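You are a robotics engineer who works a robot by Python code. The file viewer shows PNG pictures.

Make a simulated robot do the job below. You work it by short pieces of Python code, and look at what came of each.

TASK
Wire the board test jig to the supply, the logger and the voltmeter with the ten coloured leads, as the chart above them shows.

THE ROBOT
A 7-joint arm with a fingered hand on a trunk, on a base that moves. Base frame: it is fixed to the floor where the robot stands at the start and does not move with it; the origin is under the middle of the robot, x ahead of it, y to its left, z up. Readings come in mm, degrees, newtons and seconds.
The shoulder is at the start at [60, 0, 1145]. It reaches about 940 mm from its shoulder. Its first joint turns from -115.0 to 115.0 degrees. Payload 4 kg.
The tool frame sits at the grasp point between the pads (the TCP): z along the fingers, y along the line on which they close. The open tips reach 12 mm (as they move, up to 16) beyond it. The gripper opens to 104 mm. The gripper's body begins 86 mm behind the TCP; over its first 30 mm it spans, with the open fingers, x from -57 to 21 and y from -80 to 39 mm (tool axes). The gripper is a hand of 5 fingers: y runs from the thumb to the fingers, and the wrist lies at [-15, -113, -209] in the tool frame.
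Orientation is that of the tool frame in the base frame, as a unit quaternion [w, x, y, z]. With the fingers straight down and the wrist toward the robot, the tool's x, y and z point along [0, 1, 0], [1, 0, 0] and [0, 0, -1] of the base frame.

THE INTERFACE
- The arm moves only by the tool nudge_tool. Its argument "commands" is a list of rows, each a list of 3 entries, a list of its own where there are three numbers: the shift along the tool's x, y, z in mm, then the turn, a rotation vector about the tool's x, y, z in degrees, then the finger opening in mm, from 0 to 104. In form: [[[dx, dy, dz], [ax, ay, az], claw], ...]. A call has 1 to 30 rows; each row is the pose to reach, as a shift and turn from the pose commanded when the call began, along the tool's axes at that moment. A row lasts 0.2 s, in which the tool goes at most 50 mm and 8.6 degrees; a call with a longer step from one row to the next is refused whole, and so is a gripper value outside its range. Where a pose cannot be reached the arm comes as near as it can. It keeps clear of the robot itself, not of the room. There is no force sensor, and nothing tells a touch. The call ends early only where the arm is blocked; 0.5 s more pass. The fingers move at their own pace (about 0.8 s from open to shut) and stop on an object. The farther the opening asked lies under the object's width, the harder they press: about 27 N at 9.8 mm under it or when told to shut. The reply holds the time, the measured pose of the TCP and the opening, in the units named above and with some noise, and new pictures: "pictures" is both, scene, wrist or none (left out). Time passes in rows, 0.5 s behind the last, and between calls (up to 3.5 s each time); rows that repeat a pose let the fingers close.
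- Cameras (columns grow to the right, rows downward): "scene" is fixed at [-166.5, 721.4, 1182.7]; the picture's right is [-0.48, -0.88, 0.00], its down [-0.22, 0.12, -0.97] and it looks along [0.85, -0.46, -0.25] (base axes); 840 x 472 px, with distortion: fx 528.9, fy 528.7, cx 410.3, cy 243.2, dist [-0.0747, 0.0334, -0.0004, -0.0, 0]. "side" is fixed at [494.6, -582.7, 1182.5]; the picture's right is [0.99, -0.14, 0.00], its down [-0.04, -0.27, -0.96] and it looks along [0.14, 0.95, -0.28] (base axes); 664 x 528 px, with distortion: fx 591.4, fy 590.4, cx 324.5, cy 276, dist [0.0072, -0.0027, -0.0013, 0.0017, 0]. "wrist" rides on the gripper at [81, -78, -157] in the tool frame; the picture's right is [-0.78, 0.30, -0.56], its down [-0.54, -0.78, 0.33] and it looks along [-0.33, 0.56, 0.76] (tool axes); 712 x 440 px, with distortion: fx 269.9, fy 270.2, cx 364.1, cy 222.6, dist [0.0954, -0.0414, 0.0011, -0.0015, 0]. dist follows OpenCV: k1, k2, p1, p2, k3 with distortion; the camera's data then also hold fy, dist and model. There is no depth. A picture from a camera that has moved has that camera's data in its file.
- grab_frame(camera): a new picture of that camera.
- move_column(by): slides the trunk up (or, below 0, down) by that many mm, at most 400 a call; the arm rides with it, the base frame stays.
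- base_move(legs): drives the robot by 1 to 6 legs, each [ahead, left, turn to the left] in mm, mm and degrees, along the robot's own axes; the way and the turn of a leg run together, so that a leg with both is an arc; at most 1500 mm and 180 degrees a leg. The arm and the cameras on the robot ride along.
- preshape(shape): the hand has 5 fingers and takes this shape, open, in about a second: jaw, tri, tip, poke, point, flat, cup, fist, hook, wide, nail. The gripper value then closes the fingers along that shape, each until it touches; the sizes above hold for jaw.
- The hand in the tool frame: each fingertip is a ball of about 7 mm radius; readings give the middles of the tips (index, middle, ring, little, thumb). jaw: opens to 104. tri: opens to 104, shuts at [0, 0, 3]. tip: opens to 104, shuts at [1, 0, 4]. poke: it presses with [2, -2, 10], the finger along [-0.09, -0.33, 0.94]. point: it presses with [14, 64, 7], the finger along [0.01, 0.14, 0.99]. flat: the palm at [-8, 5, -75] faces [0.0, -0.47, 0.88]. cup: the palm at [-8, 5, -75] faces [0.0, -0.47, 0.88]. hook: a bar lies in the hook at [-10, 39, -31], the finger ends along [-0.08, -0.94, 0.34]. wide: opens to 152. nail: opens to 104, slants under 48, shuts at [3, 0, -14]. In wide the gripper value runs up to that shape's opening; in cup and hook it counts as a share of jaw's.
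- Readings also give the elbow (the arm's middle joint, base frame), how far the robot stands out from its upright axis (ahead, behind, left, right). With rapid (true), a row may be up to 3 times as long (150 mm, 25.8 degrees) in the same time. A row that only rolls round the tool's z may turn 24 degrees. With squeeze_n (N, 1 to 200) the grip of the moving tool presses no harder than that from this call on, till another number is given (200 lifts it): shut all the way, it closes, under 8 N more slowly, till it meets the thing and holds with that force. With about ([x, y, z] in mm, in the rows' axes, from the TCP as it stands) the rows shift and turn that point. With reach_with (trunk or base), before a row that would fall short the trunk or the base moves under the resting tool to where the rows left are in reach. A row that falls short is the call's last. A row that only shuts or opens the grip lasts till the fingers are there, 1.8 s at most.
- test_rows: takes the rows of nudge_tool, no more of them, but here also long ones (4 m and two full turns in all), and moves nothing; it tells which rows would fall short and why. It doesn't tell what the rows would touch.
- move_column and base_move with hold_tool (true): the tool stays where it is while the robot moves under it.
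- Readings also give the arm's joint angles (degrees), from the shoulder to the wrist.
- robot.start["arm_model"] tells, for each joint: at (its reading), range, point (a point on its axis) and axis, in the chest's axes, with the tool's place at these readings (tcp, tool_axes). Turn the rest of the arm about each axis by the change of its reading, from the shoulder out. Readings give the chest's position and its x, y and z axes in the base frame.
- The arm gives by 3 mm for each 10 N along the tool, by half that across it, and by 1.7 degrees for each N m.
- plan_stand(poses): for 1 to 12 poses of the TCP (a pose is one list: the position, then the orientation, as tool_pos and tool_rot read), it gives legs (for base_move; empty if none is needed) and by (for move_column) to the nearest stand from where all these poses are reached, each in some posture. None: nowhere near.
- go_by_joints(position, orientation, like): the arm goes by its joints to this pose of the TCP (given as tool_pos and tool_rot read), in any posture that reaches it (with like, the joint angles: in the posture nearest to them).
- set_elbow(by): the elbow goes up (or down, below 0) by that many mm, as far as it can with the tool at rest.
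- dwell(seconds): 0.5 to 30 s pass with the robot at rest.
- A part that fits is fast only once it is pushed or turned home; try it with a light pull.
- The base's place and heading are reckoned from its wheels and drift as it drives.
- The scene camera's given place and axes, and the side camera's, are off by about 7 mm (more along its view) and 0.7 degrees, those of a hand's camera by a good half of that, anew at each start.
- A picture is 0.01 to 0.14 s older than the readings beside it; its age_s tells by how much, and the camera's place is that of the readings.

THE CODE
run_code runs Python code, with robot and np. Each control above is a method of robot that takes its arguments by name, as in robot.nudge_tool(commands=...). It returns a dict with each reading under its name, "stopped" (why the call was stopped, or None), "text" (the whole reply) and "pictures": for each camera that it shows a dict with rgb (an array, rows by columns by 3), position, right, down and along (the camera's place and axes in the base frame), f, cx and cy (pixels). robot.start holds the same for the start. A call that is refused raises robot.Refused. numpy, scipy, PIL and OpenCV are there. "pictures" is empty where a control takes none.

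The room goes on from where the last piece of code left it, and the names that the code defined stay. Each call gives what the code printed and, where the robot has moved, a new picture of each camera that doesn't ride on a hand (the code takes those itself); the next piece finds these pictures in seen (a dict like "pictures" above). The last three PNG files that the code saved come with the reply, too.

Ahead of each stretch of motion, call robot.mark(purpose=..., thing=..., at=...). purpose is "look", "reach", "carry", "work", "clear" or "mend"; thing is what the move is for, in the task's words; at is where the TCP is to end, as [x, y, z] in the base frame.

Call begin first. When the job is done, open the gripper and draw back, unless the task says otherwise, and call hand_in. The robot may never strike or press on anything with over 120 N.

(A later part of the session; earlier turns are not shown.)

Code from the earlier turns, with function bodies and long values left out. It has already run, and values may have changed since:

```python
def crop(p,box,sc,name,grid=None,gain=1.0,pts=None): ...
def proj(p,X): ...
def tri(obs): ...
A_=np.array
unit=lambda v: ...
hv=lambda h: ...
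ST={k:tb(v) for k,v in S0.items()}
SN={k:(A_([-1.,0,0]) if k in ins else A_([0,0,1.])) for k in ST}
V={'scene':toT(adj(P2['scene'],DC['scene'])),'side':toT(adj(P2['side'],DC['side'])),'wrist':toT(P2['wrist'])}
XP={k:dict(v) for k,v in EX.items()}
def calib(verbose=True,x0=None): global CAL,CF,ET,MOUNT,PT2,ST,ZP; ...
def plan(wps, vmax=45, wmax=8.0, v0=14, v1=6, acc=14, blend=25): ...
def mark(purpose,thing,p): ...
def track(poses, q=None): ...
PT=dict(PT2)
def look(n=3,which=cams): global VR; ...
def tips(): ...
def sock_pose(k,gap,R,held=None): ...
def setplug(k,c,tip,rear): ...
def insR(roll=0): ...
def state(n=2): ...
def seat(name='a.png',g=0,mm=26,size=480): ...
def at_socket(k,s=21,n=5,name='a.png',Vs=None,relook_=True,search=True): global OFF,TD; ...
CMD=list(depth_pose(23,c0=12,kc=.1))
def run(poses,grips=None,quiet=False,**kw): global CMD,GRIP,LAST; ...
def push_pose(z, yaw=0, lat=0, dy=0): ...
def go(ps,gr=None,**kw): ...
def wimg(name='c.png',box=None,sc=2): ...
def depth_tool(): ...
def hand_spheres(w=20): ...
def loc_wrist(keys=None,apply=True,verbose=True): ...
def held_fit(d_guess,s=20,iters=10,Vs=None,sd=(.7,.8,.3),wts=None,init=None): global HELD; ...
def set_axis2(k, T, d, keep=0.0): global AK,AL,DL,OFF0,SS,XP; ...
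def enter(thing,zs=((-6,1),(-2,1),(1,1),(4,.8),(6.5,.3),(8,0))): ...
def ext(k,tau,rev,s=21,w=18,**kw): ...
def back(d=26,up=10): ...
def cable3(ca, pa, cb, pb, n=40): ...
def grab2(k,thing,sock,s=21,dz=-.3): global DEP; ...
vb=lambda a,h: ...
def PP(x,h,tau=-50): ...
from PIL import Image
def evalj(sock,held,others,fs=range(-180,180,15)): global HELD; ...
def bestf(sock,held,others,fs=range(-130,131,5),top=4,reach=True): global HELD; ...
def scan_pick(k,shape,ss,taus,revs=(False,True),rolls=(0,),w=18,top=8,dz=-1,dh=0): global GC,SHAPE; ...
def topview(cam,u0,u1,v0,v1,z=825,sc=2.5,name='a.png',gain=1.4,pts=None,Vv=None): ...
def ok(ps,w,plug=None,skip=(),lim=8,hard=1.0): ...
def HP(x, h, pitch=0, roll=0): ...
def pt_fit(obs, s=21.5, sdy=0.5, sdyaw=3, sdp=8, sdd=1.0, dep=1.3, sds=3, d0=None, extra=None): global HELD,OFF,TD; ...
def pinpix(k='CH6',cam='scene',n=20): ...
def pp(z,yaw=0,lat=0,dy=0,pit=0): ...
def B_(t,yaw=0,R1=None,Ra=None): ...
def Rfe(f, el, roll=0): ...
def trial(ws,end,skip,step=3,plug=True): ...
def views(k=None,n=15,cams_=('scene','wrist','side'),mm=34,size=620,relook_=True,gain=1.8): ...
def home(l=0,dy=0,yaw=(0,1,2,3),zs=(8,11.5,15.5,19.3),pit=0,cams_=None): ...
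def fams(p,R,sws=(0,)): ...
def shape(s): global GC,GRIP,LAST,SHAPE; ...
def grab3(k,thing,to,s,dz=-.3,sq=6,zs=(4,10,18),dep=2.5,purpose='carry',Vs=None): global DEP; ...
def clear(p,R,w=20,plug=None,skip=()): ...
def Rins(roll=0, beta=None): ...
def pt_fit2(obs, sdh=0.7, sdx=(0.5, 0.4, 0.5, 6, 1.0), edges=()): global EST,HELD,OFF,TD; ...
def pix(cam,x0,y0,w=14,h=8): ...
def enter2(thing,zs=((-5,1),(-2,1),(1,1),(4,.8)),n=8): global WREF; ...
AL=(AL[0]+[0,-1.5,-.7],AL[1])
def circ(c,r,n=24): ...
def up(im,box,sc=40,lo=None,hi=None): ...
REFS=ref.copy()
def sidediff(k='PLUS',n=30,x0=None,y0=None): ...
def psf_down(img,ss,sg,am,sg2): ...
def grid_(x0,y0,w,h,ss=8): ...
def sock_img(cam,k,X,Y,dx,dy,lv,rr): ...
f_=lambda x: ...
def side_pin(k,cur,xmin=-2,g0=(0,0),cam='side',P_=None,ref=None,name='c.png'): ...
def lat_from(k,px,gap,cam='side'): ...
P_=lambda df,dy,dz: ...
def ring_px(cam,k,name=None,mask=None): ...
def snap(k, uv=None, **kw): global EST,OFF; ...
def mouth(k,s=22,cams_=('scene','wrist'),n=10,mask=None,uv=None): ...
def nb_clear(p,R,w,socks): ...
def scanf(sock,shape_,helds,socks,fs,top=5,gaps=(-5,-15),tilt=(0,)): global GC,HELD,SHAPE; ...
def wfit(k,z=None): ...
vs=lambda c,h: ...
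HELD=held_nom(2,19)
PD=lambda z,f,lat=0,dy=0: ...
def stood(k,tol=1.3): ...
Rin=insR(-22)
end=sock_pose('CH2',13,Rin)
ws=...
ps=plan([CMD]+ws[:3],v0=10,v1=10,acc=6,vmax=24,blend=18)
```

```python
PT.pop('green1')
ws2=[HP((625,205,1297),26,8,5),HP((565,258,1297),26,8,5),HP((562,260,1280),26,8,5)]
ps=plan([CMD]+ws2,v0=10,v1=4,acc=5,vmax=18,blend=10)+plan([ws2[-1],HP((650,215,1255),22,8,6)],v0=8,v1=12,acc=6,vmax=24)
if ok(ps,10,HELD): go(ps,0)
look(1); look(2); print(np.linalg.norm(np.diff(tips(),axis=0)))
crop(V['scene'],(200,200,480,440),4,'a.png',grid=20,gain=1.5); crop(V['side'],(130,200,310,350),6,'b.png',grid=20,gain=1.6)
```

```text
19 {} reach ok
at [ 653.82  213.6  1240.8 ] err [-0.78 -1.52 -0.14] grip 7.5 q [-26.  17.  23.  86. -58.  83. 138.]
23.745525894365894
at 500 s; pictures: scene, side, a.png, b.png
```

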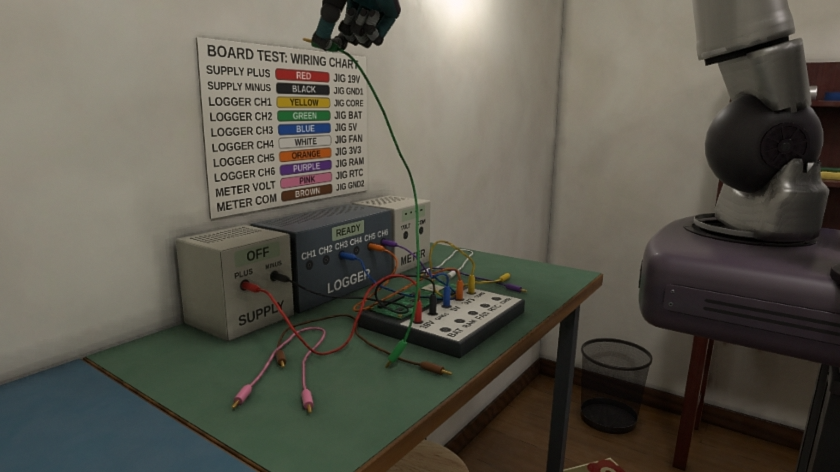

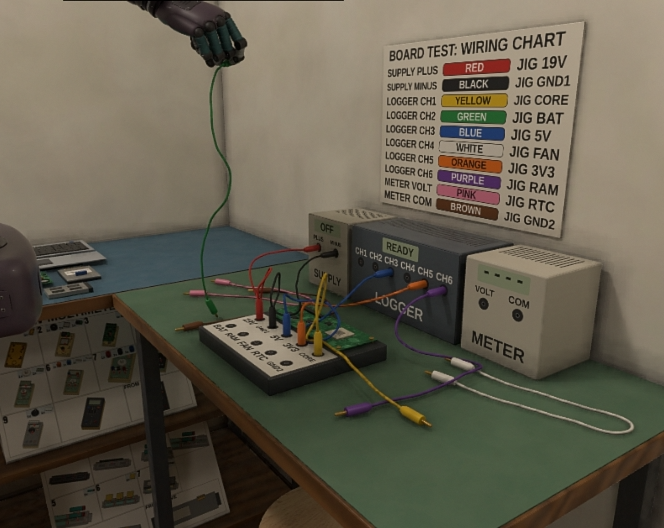

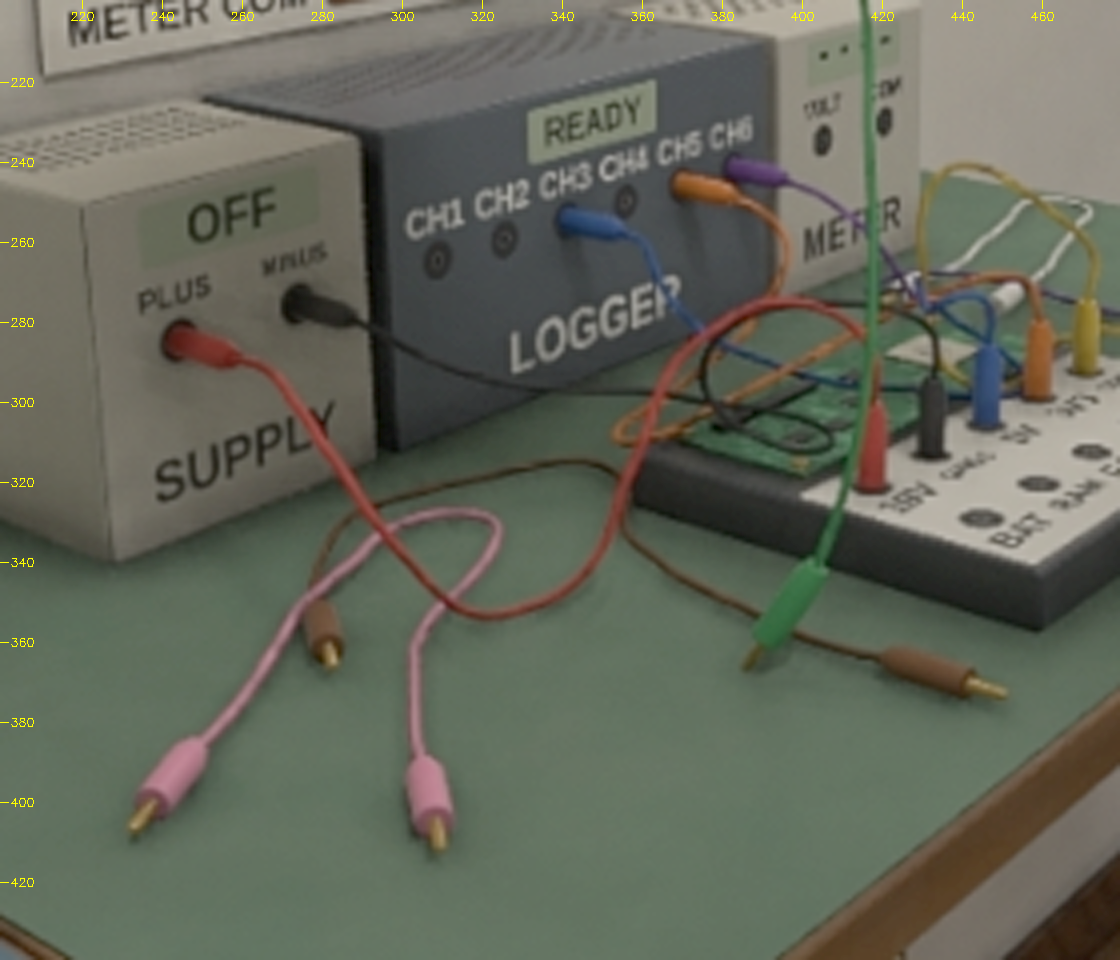

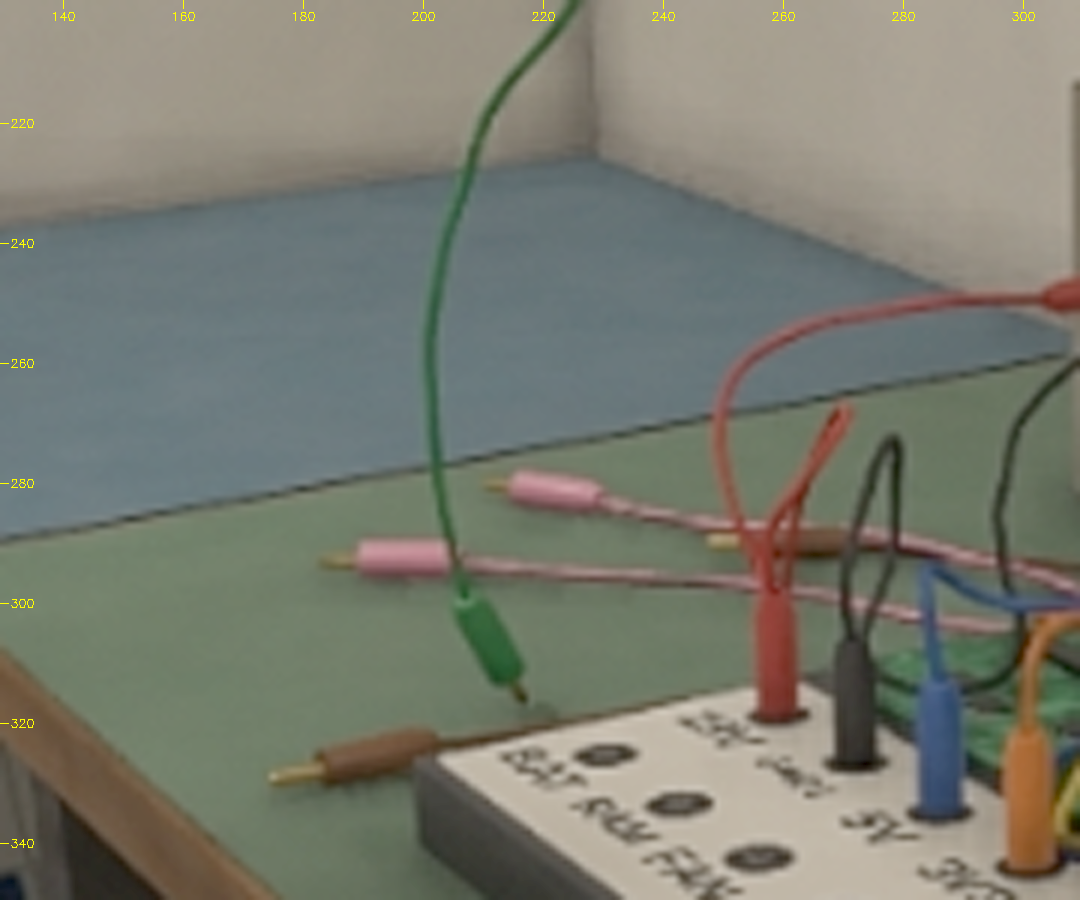

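```python
crop(V['scene'],(290,0,470,380),2.8,'a.png',grid=20,gain=1.5); crop(V['side'],(150,0,300,330),3.2,'b.png',grid=20,gain=1.6)
cb=cable3('scene',[(345,52),(358,68),(375,100),(395,140),(410,175),(417,215),(417,270),(412,315),(404,340)],'side',[(219,66),(211,80),(211,105),(222,140),(230,170),(226,198),(211,218),(203,250),(202,280),(207,299)]); print(cb)
rear=EST[0]+EST[1]@(HELD[0]-50*HELD[1]); P=np.vstack([rear,cb[:,:3]]); print(rear,np.linalg.norm(np.diff(P,axis=0),axis=1).sum())
print(tri([(V['scene'],(386,367)),(V['side'],(216.7,316.5))]))
```

```text
[[ 629.2  208.1 1243.6    0. ]
 [ 613.2  202.5 1224.3    0. ]
 [ 601.3  184.5 1186.1    0.1]
 [ 598.3  146.8 1134.8    0.2]
 [ 595.9  115.3 1085.3    0.1]
 [ 579.5  120.6 1031.1    0.4]
 [ 558.6  149.1  961.6    0.6]
 [ 556.7  162.7  901.     0.2]
 [ 565.6  168.9  863.5    0.2]]
[ 636.67  210.08 1251.82] 439.31117761132145
(array([587.42, 182.1 , 820.93]), [array([-0.1, -0.1]), array([-0. ,  0.1])])
at 500 s; pictures: a.png, b.png
```

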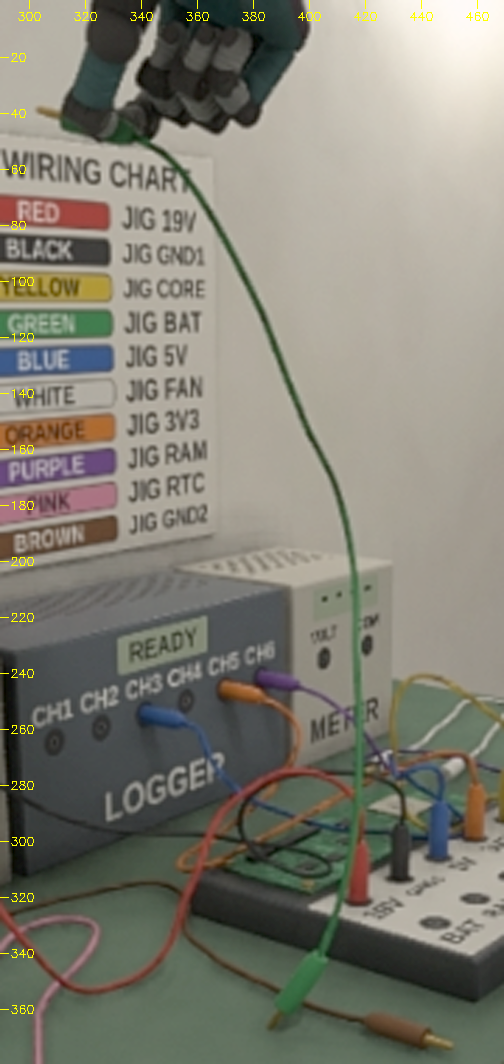

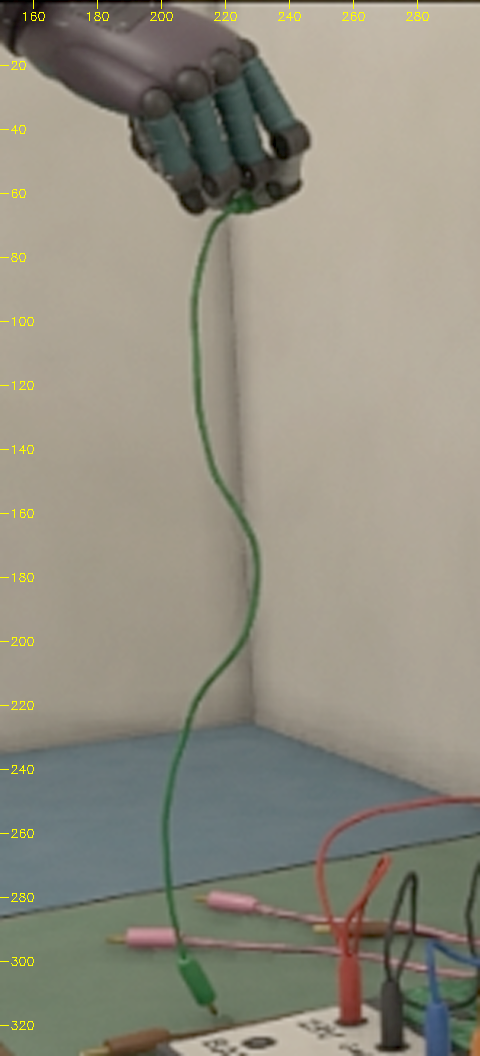

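```python
ws2=[HP((620,198,1305),26,8,3),HP((608,208,1326),28,8,2),HP((562,262,1326),30,8,0)]
ps=plan([CMD]+ws2,v0=12,v1=5,acc=6,vmax=19,blend=10)
if ok(ps,10,HELD): go(ps,0)
look(1); look(1); print(np.linalg.norm(np.diff(tips(),axis=0)))
crop(V['scene'],(200,200,480,440),4,'a.png',grid=20,gain=1.5); crop(V['side'],(130,200,310,350),6,'b.png',grid=20,gain=1.6)
```

```text
10 {} reach ok
at [ 564.22  263.04 1311.4 ] err [-1.57 -1.04 -0.46] grip 7.4 q [-30.   7.  28.  84. -48.  88. 130.]
21.88355546980426
at 505 s; pictures: scene, side, a.png, b.png
```

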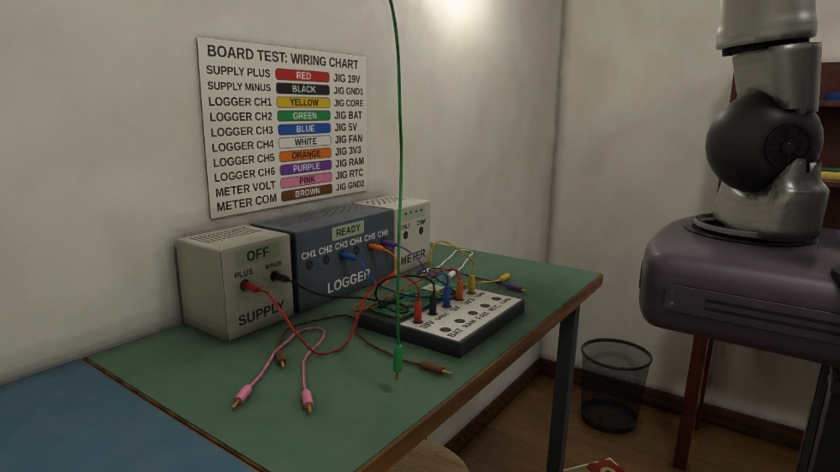

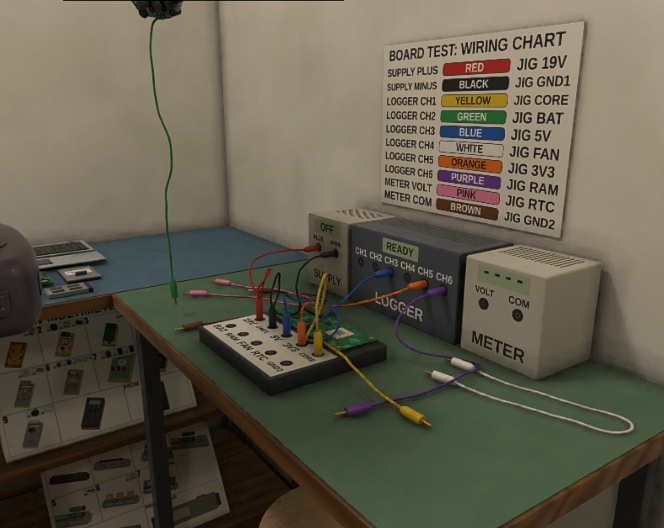

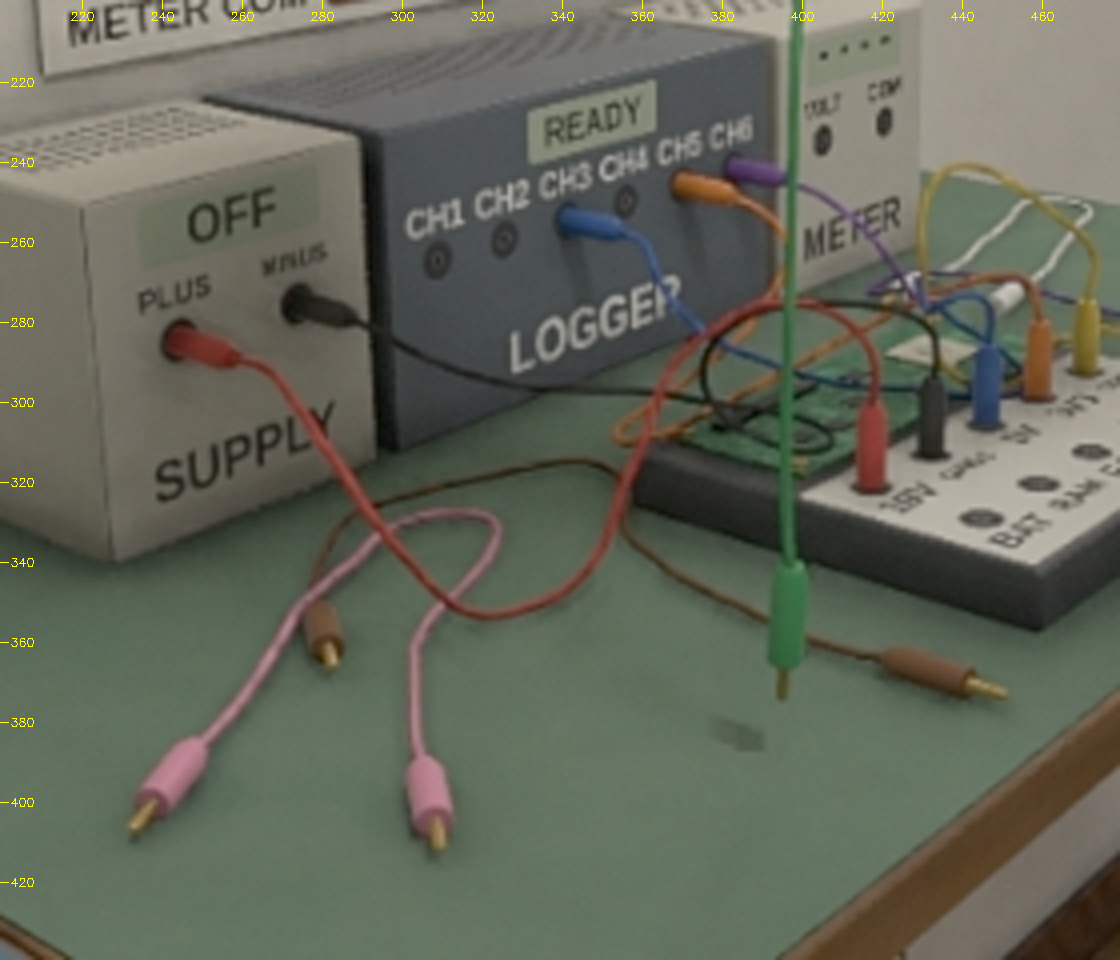

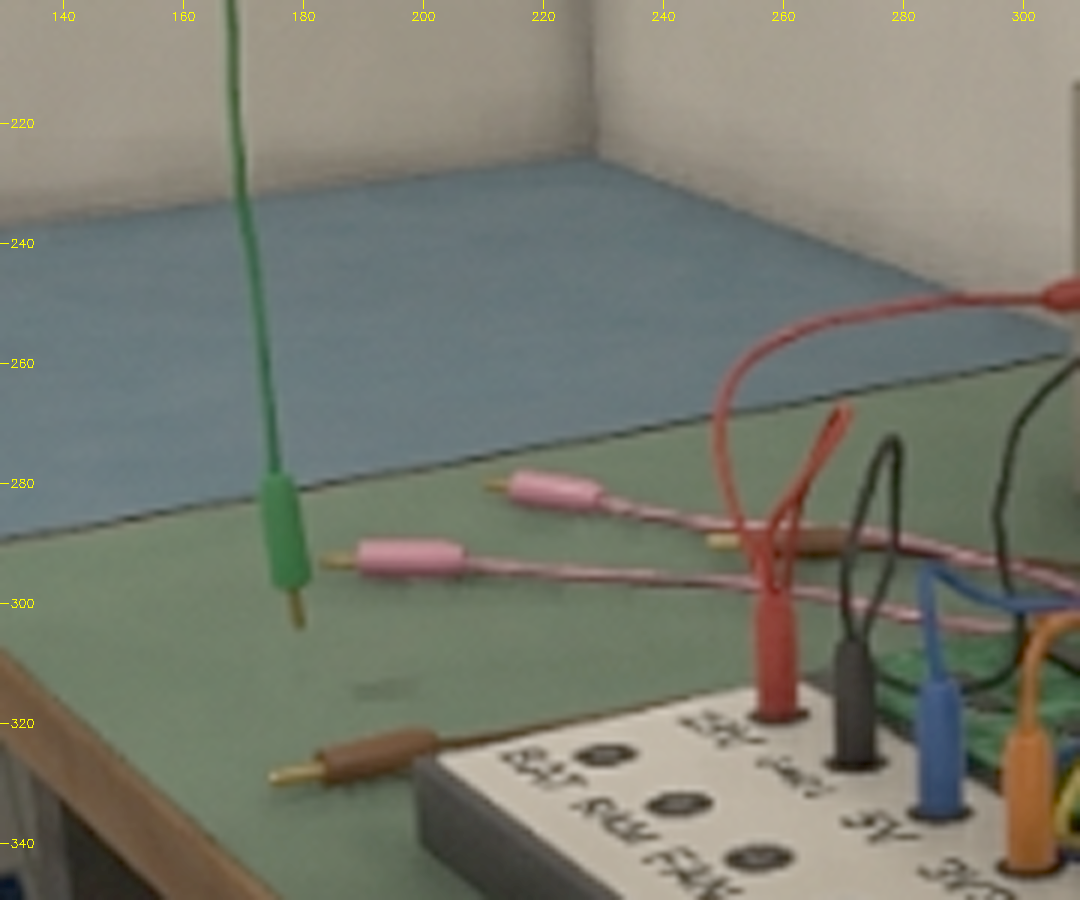

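```python
w0=HP((562,272,1303),30,8,0)
ws3=[HP((623,212,1294),26,8,4),HP((688,164,1272),20,7,8),HP((750,115,1228),12,5,12),HP((772,75,1100),5,2,18),(sock_pose('CH2',30,Rin)[0]+[0,8,45],Rin)]
psa=plan([CMD,w0],v0=10,v1=8,acc=4,vmax=14); psb=plan([w0]+ws3+[end],v0=12,v1=4,acc=8,vmax=38)
ps=psa+psb; print(track(ps).round()[::3])
if ok(ps,10,HELD): go(ps,0)
look(1); T,d=at_socket('CH2',s=21,n=8,search=False)
crop(V['scene'],(200,200,480,440),4,'b.png',grid=20,gain=1.5); wimg('c.png',(240,150,440,350),5)
```

```text
[[-25.   8.  35.  85. -50.  88. 132.]
 [-27.   9.  31.  86. -50.  86. 134.]
 [-23.  11.  26.  87. -54.  82. 131.]
 [-24.  21.  15.  81. -59.  80. 131.]
 [-22.  34.  10.  77. -63.  81. 138.]
 [-21.  46.   8.  77. -67.  80. 147.]
 [-21.  59.   7.  75. -69.  79. 156.]
 [-20.  67.   6.  69. -71.  78. 158.]]
23 {} reach ok
at [789.07  38.69 893.  ] err [-0.06  0.36  0.79] grip 7.1 q [-20.  67.   7.  70. -71.  78. 159.]
loc: none
est-cmd [-0.24 -0.18  0.85]
dir [ 1.   -0.03  0.05] pitch 18.6 yaw 0.1 step 0.00 [0.08 0.3  0.26 0.24 0.3 ] s [21.24 23.06] past axis [-0.17 -3.25] y [ 11.71 -10.79]
tip-socket [-12.65  -1.58   2.38] angle 3.1
at 511 s; pictures: scene, side, a.png, b.png, c.png
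```

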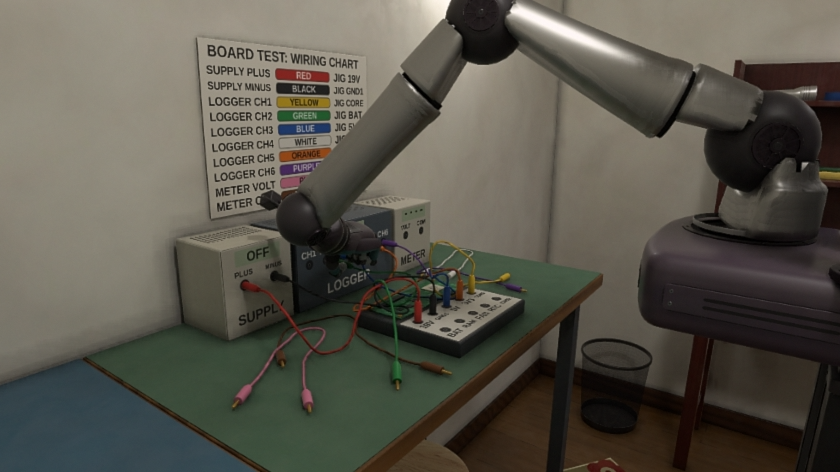

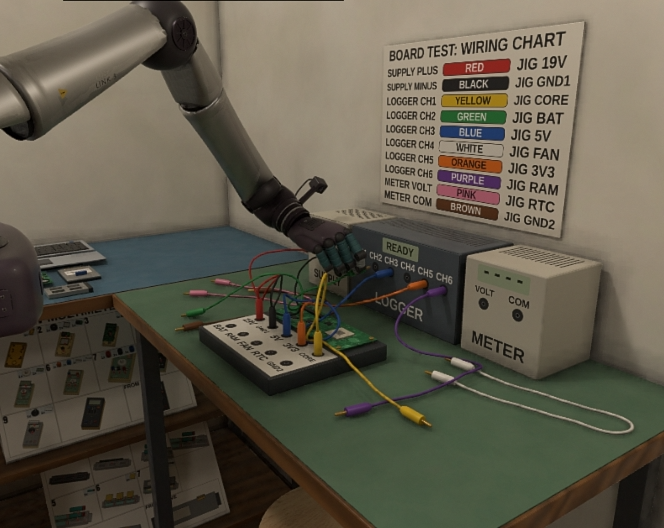

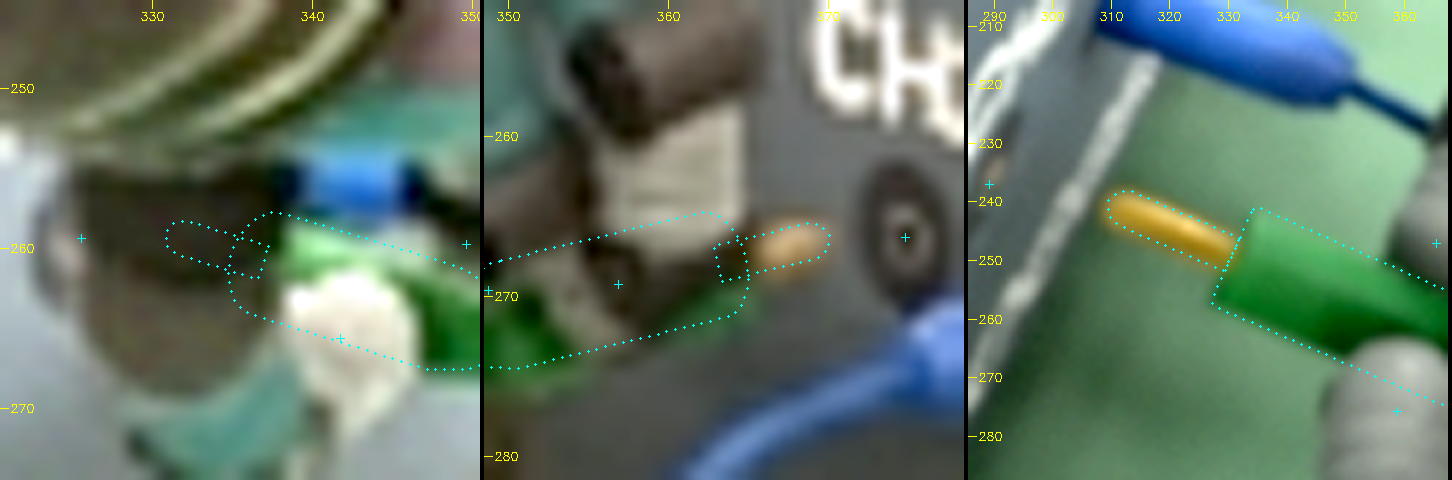

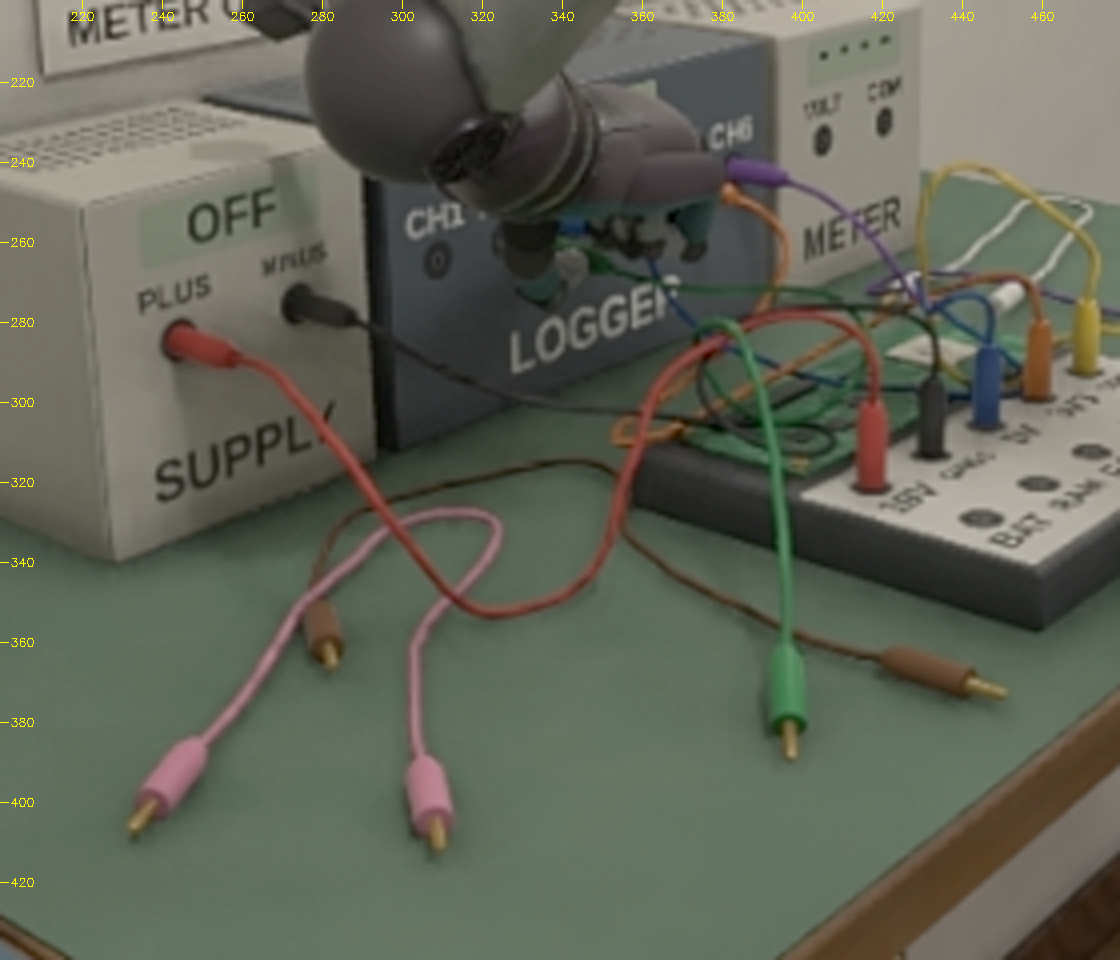

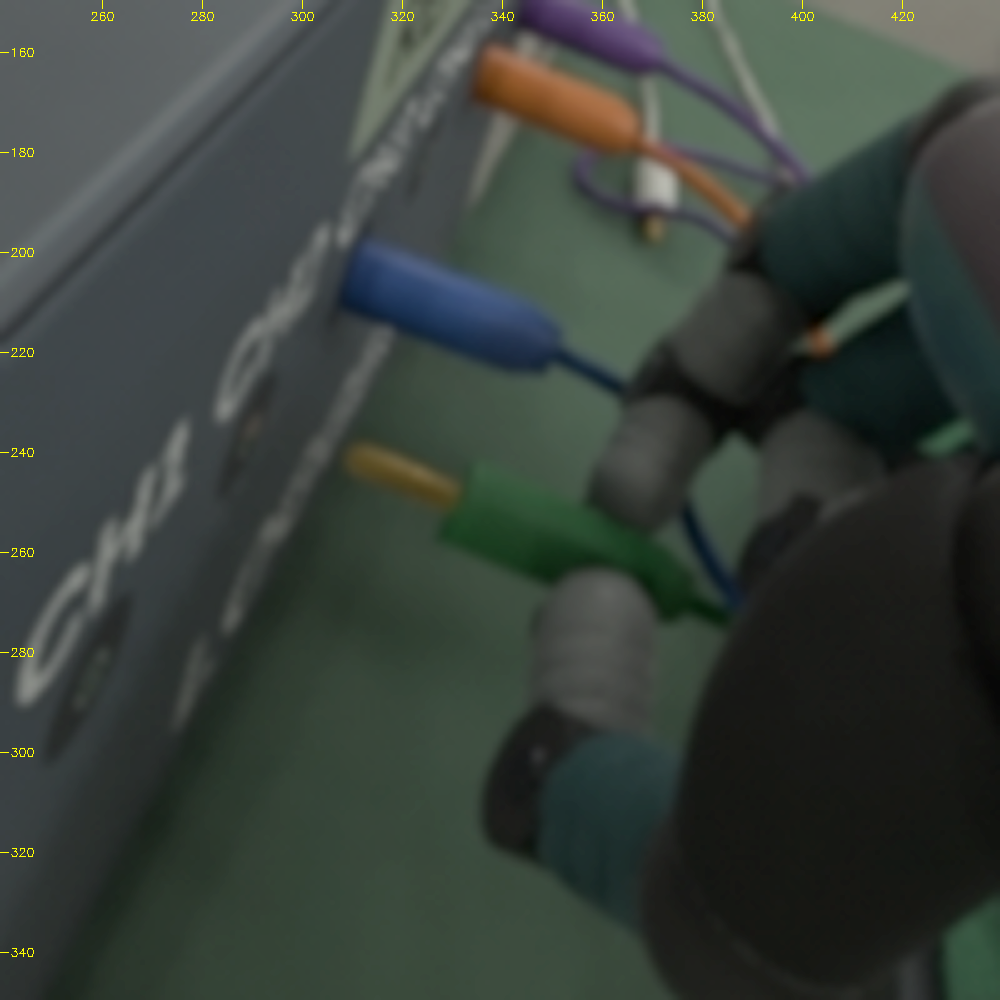

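```python
look(20); print(proj(V['wrist'],A_([ST['CH2'],ST['CH1']])))
for k in ('CH2','CH1'): print(ring_px('wrist',k))
ring_px('side','CH2',mask=lambda x,y:y<269)
im=V['wrist']['rgb'].astype(float); Image.fromarray(up(im,(240,210,340,310),10,15,90)).save('c.png')
```

```text
[[289.15 237.1 ]
 [257.55 285.93]]
wrist CH2 ring off px [-0.29 -0.74] rms 4.3 contrast 17
[288.86 236.36]
wrist CH1 ring off px [-0.36 -0.85] rms 3.2 contrast 16
[257.19 285.09]
side CH2 ring off px [0.04 0.06] rms 8.1 contrast 16
at 511 s; pictures: c.png
```

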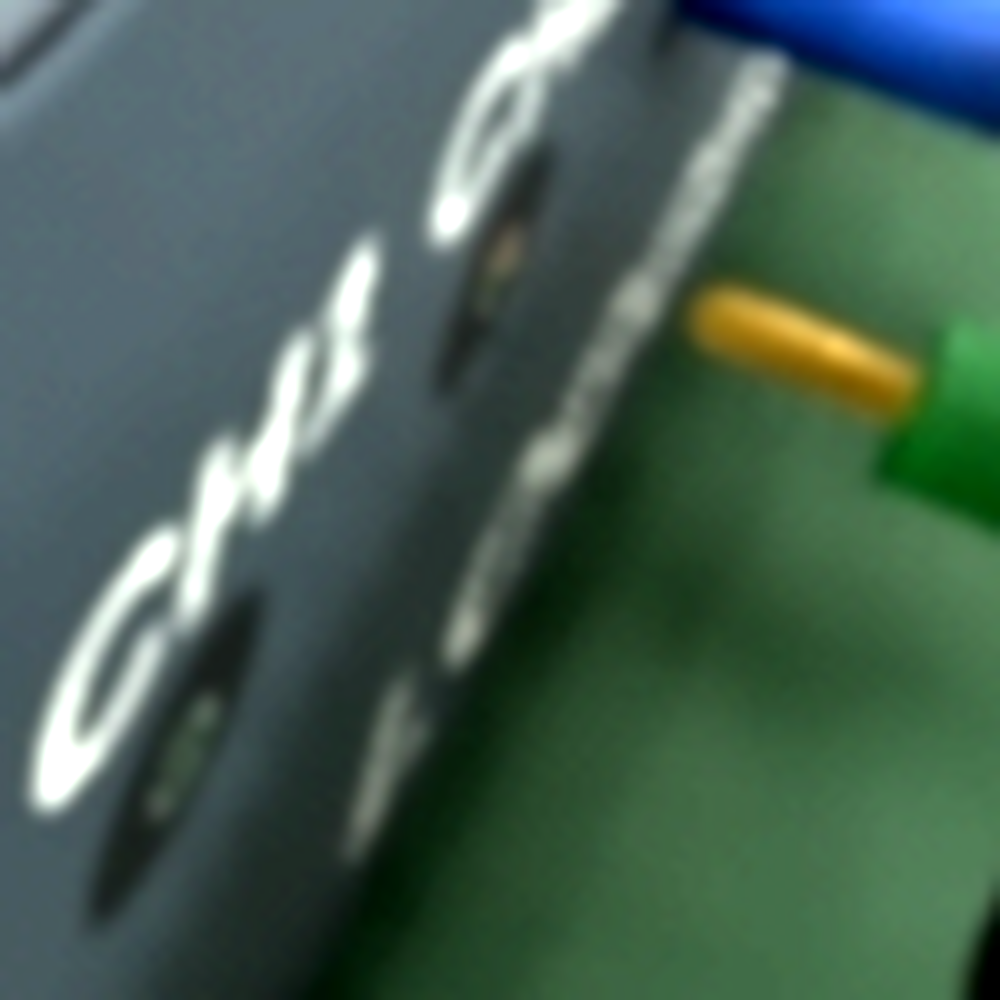

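```python
snap('CH2',uv=(288.9,236.4)); T,d=at_socket('CH2',s=22,relook_=False,search=False,Vs=('side','wrist'))
set_axis2('CH2',T,d); print(nb_clear(*push_pose(15),9,['CH3','MINUS'])); mark('work','green lead plug into CH2',push_pose(15)[0])
ps=[pp(-8),pp(-5.5),pp(-3.5)]
if ok(ps,9): run(ps,0)
look(20); off=ring_px('wrist','CH1')-proj(V['wrist'],ST['CH1'])[0]; uv=proj(V['wrist'],ST['CH2'])[0]+off; print(uv)
snap('CH2',uv=uv); T,d=at_socket('CH2',s=22,relook_=False,search=False,Vs=('side','wrist'))
def tiperr(k=None):
    k=k or AK; nn=SN[k]; zt=AL[1][:,2]; l=unit(zt-(zt@nn)*nn); y=unit(AL[1][:,1]-(AL[1][:,1]@nn)*nn); e=TD[0]-ST[k]; print('tip: gap %.1f lat %.2f dy %.2f'%(e@nn,e@l,e@y)); return e@nn,e@l,e@y
tiperr(); Image.fromarray(up(V['wrist']['rgb'].astype(float),(260,210,360,310),10,15,90)).save('c.png')
```

```text
shift [-0.31  0.21 -0.3 ]
dir [ 1.   -0.03  0.04] pitch 18.7 yaw 0.2 step 0.00 [0.08 0.3  0.26 0.23 0.3 ] s [21.22 23.07] past axis [ 0.05 -3.02] y [ 11.78 -10.72]
tip-socket [-12.97  -1.23   2.22] angle 3.1
s 22.3 turn [0.   2.58 1.69] DL [-0.  0. -0.] {('CH3', 'index'): (8.2, 0), ('CH3', 'mid'): (10.9, 0)}
{'CH3': (8.8, 'index'), 'CH3cord': (15.4, 'mid'), 'MINUS': (48.3, 'wrist'), 'MINUScord': (42.5, 'wrist')}
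3 {} reach ok
at [797.51  39.35 891.8 ] err [-0.64  0.81  0.25] grip 7.1 q [-19.  68.   7.  68. -71.  77. 154.]
wrist CH1 ring off px [-0.79  0.65] rms 4.6 contrast 15
[303.74 237.73]
shift [-0.28 -0.41  0.41]
dir [ 0.98 -0.16 -0.14] pitch 29.5 yaw 5.8 step 0.03 [0.1  0.32 0.29 0.27 0.34] s [19.73 24.32] past axis [-2.81 -4.23] y [  7.27 -15.23]
tip-socket [-5.53 -7.8  -6.59] angle 12.3
tip: gap 5.5 lat 9.03 dy 4.76
at 512 s; pictures: scene, side, a.png, c.png
```

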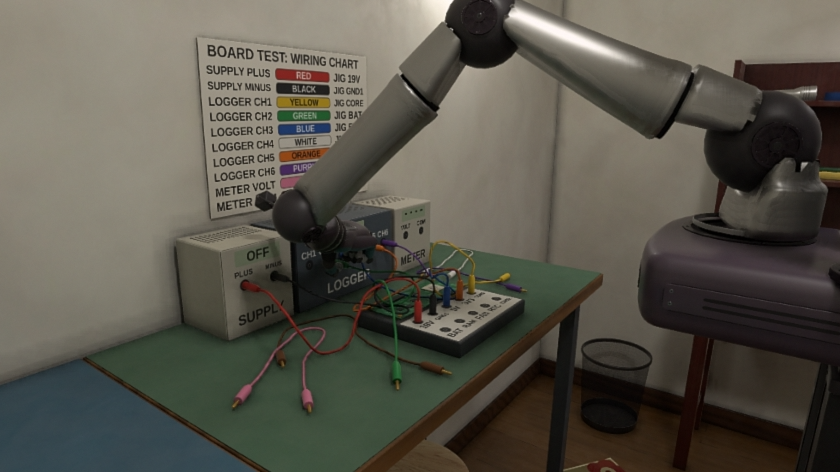

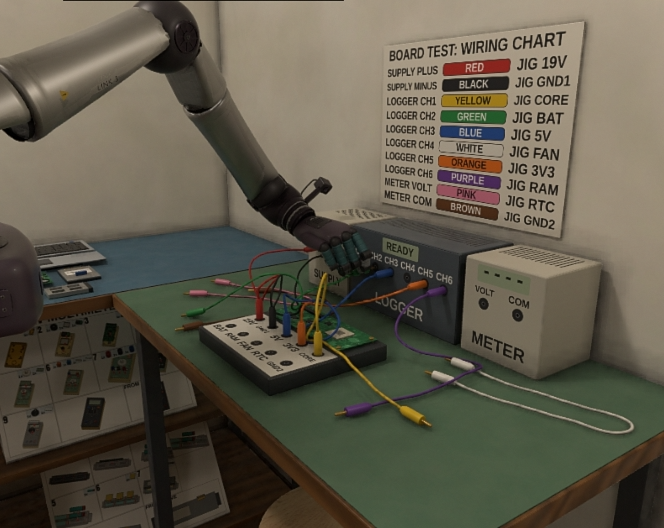

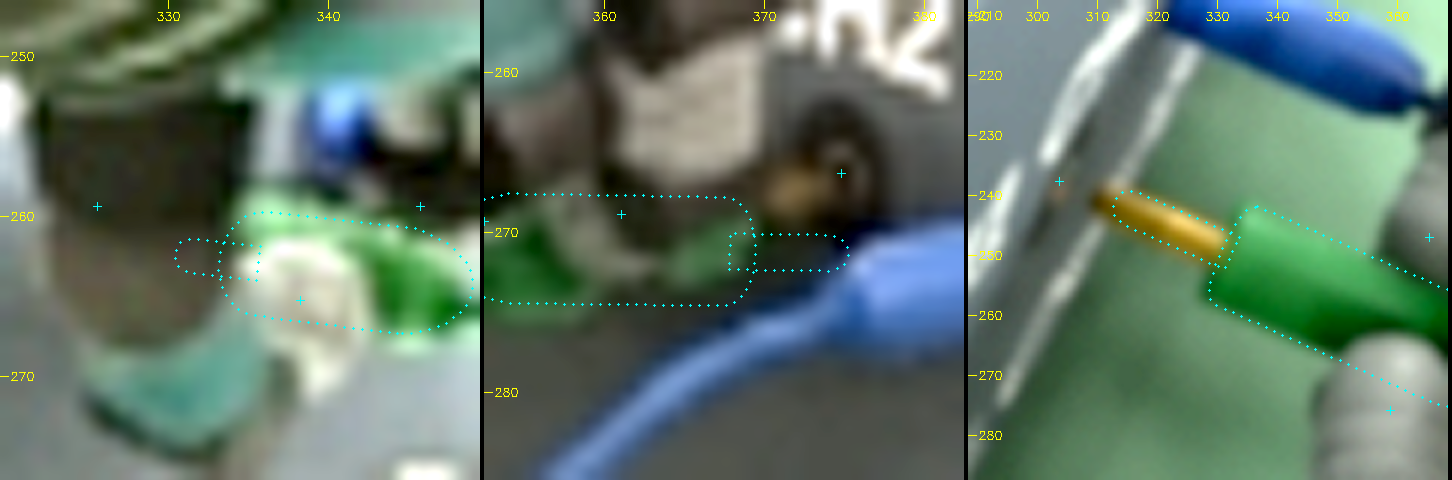

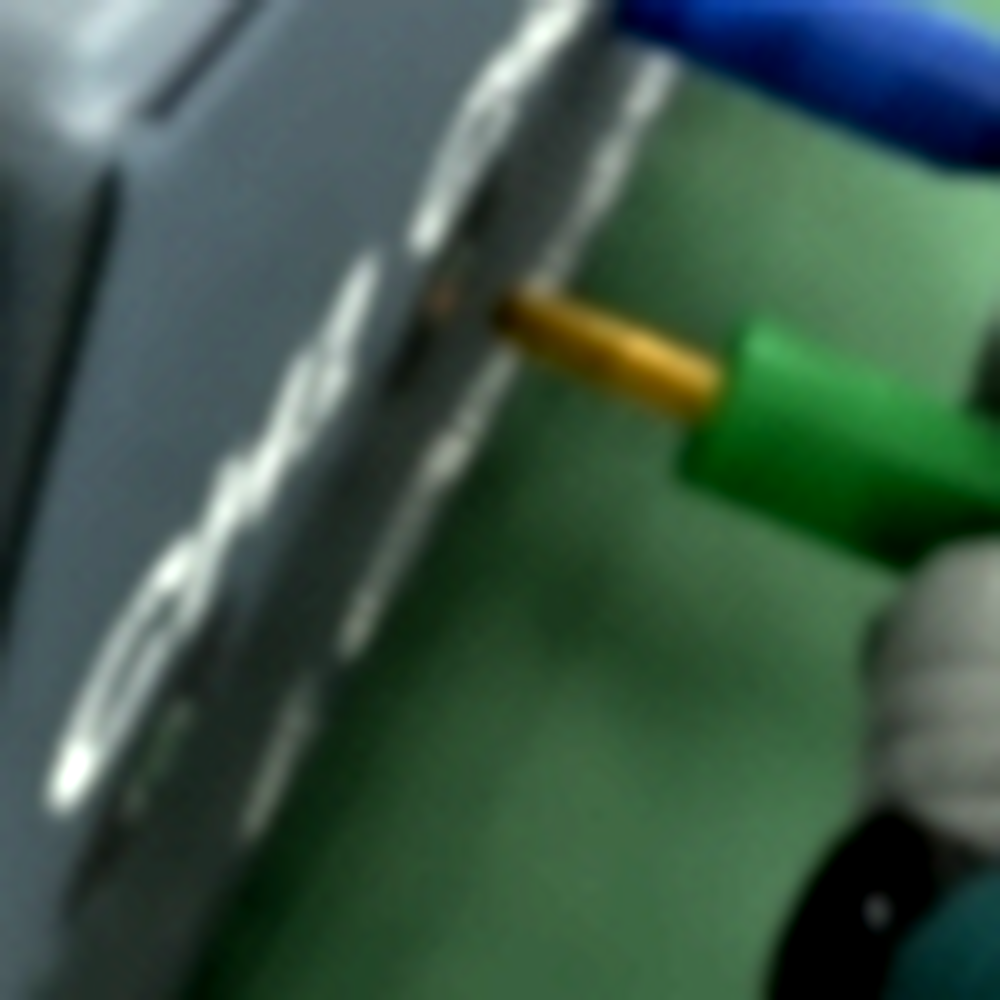

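```python
cur=sidediff('CH2'); pix('side',368,263,10,8)
Image.fromarray(np.hstack([up(cur,(364,258,384,276),30,10,70),up(REFS,(364,258,384,276),30,10,70)])).save('c.png')
print(proj(V['side'],A_([ST['CH2']+SN['CH2']*g for g in (0,3.5,5.5,10)])))
```

```text
centre [374.87 266.32] scale 0.44
    [370 371 372 373 374 375 376 377 378 379]
262 [13  4  5  4  2  2  5  8  9  8] [34 26 26 20 14 15 23 29 30 28]
263 [12  1  0 -1  0 -1  0  4  8  8] [33 23 18 12 11 10 12 22 29 29]
264 [ 7 -1 -3 -3 -3 -3 -2  1  4  5] [28 20 14  8 10  9 10 15 24 26]
265 [-1 -5 -4 -4 -3 -1 -2 -1  0  2] [21 16 12  8 16 21 11 11 19 24]
266 [-8 -5  0  0 -1  0 -1 -2  0  1] [14 17 16 11 14  9 16 10 17 22]
267 [-6  2 11 11  2 -2 -2 -3 -1  0] [15 24 27 23 19  9 17  9 16 21]
268 [-5  5  7  5 -1 -7 -4 -4 -2 -2] [17 27 25 17 13  9 11  8 14 19]
269 [-10  -7  -5  -5  -6  -6  -4  -5  -5  -3] [11 14 16  9  5  6  7  7 13 18]
270 [-13 -14 -12 -12  -8  -7  -6  -1   0  10] [ 8  8  9  7  5  4  6 13 20 31]
    [368 369 370 371 372 373 374 375 376 377]
263 [9 8 4 2 1 2 2 3 2 1] [54 59 33 22 19 11 11 10 12 22]
264 [9 7 5 2 2 3 3 4 3 2] [57 57 28 20 13  9 10  9 10 14]
265 [8 6 4 4 5 5 5 5 4 3] [52 44 20 16 12  8 17 21 10 11]
266 [ 6  5  7  9 11 10  7  6  4  3] [33 19 14 17 16 11 14  8 16 10]
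267 [ 5  6  8 13 17 14 10  6  5  3] [15 14 15 24 27 23 18  9 17 10]
268 [ 4  5  9 14 16 12  8  5  4  3] [15 14 17 27 25 18 13 10 11  8]
269 [ 3  3  6  9  9  7  4  3  0 -1] [15 18 11 14 15  9  5  6  7  6]
270 [  0   2   2   4   4   3   2  -2  -7 -12] [24 24  8  8 10  7  5  4  6 13]
[[374.87 266.32]
 [373.35 266.63]
 [372.47 266.8 ]
 [370.5  267.2 ]]
at 512 s; pictures: c.png
```

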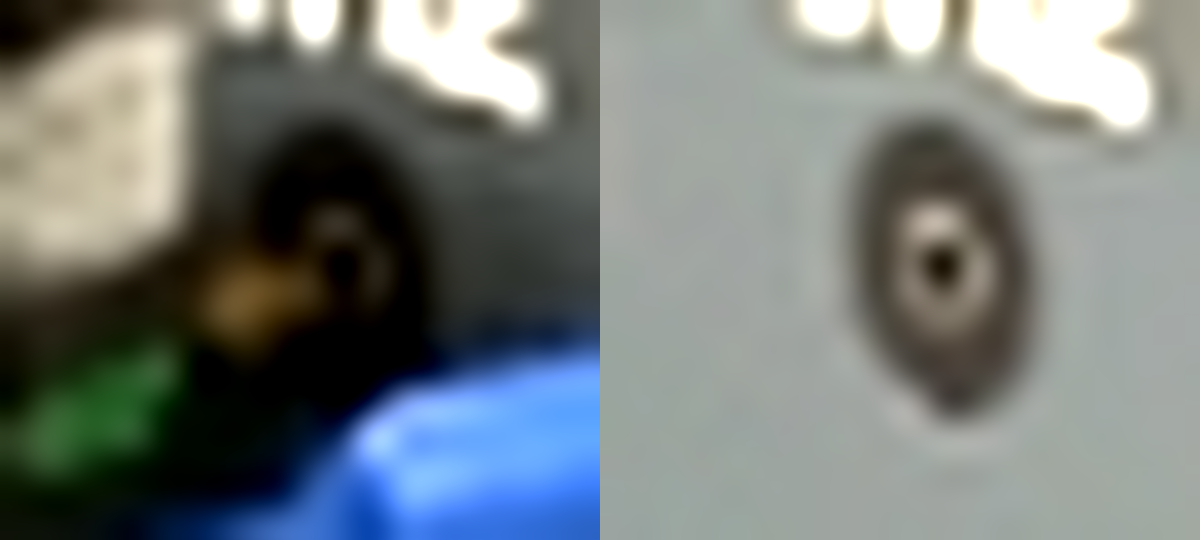

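```python
def held_from_axis():
    global HELD
    d_=AL[1].T@(-SN[AK]); HELD=(XP+d_*(15+SS),d_)
held_from_axis(); snap('CH2',uv=(304,238.3))
print(proj(V['wrist'],A_([EST[0]+EST[1]@(HELD[0]-l*HELD[1]) for l in (0,2,15)])),proj(V['side'],A_([EST[0]+EST[1]@(HELD[0]-l*HELD[1]) for l in (0,2,15)])))
pt_fit2([('wrist',2,(311.6,241.8),.4),('wrist',15,(330.6,249.2),.5),('side',2,(372.6,267.3),.25)]); tiperr()
```

```text
shift [ 0.3  -0.16  0.22]
[[309.45 239.77]
 [312.31 241.01]
 [330.7  249.02]] [[373.46 266.48]
 [372.59 266.66]
 [366.87 267.83]]
x [-0.05  0.03  0.14  1.7  -0.27 -0.14  0.07 -0.11] res [ 0.62 -0.11 -0.6   0.42  0.14 -0.1 ] tip sd [0.55 0.68 0.44]
tip: gap 3.6 lat 0.95 dy 0.23
at 512 s; pictures: none, as the robot has not moved
```

```python
look(3); OFF0=EST[0]-CMD[0]; L,DY=-1.0,-.15
run([pp(-1.5,0,L,DY),pp(.8,0,L,DY),pp(3,0,L,DY),pp(5.5,0,L,DY)],0); state(10); seat(g=9.5)
```

```text
at [806.73  38.64 893.1 ] err [-0.42 -0.41  0.68] grip 7.2 q [-19.  69.   7.  65. -71.  78. 153.]
loc: none
  give -0.8 (lat -0.1, y 0.6) tips over panel [30.01 31.8 ] past axis [-0.77 -3.89] y [ 11.95 -10.55]
at 514 s; pictures: scene, side, a.png
```

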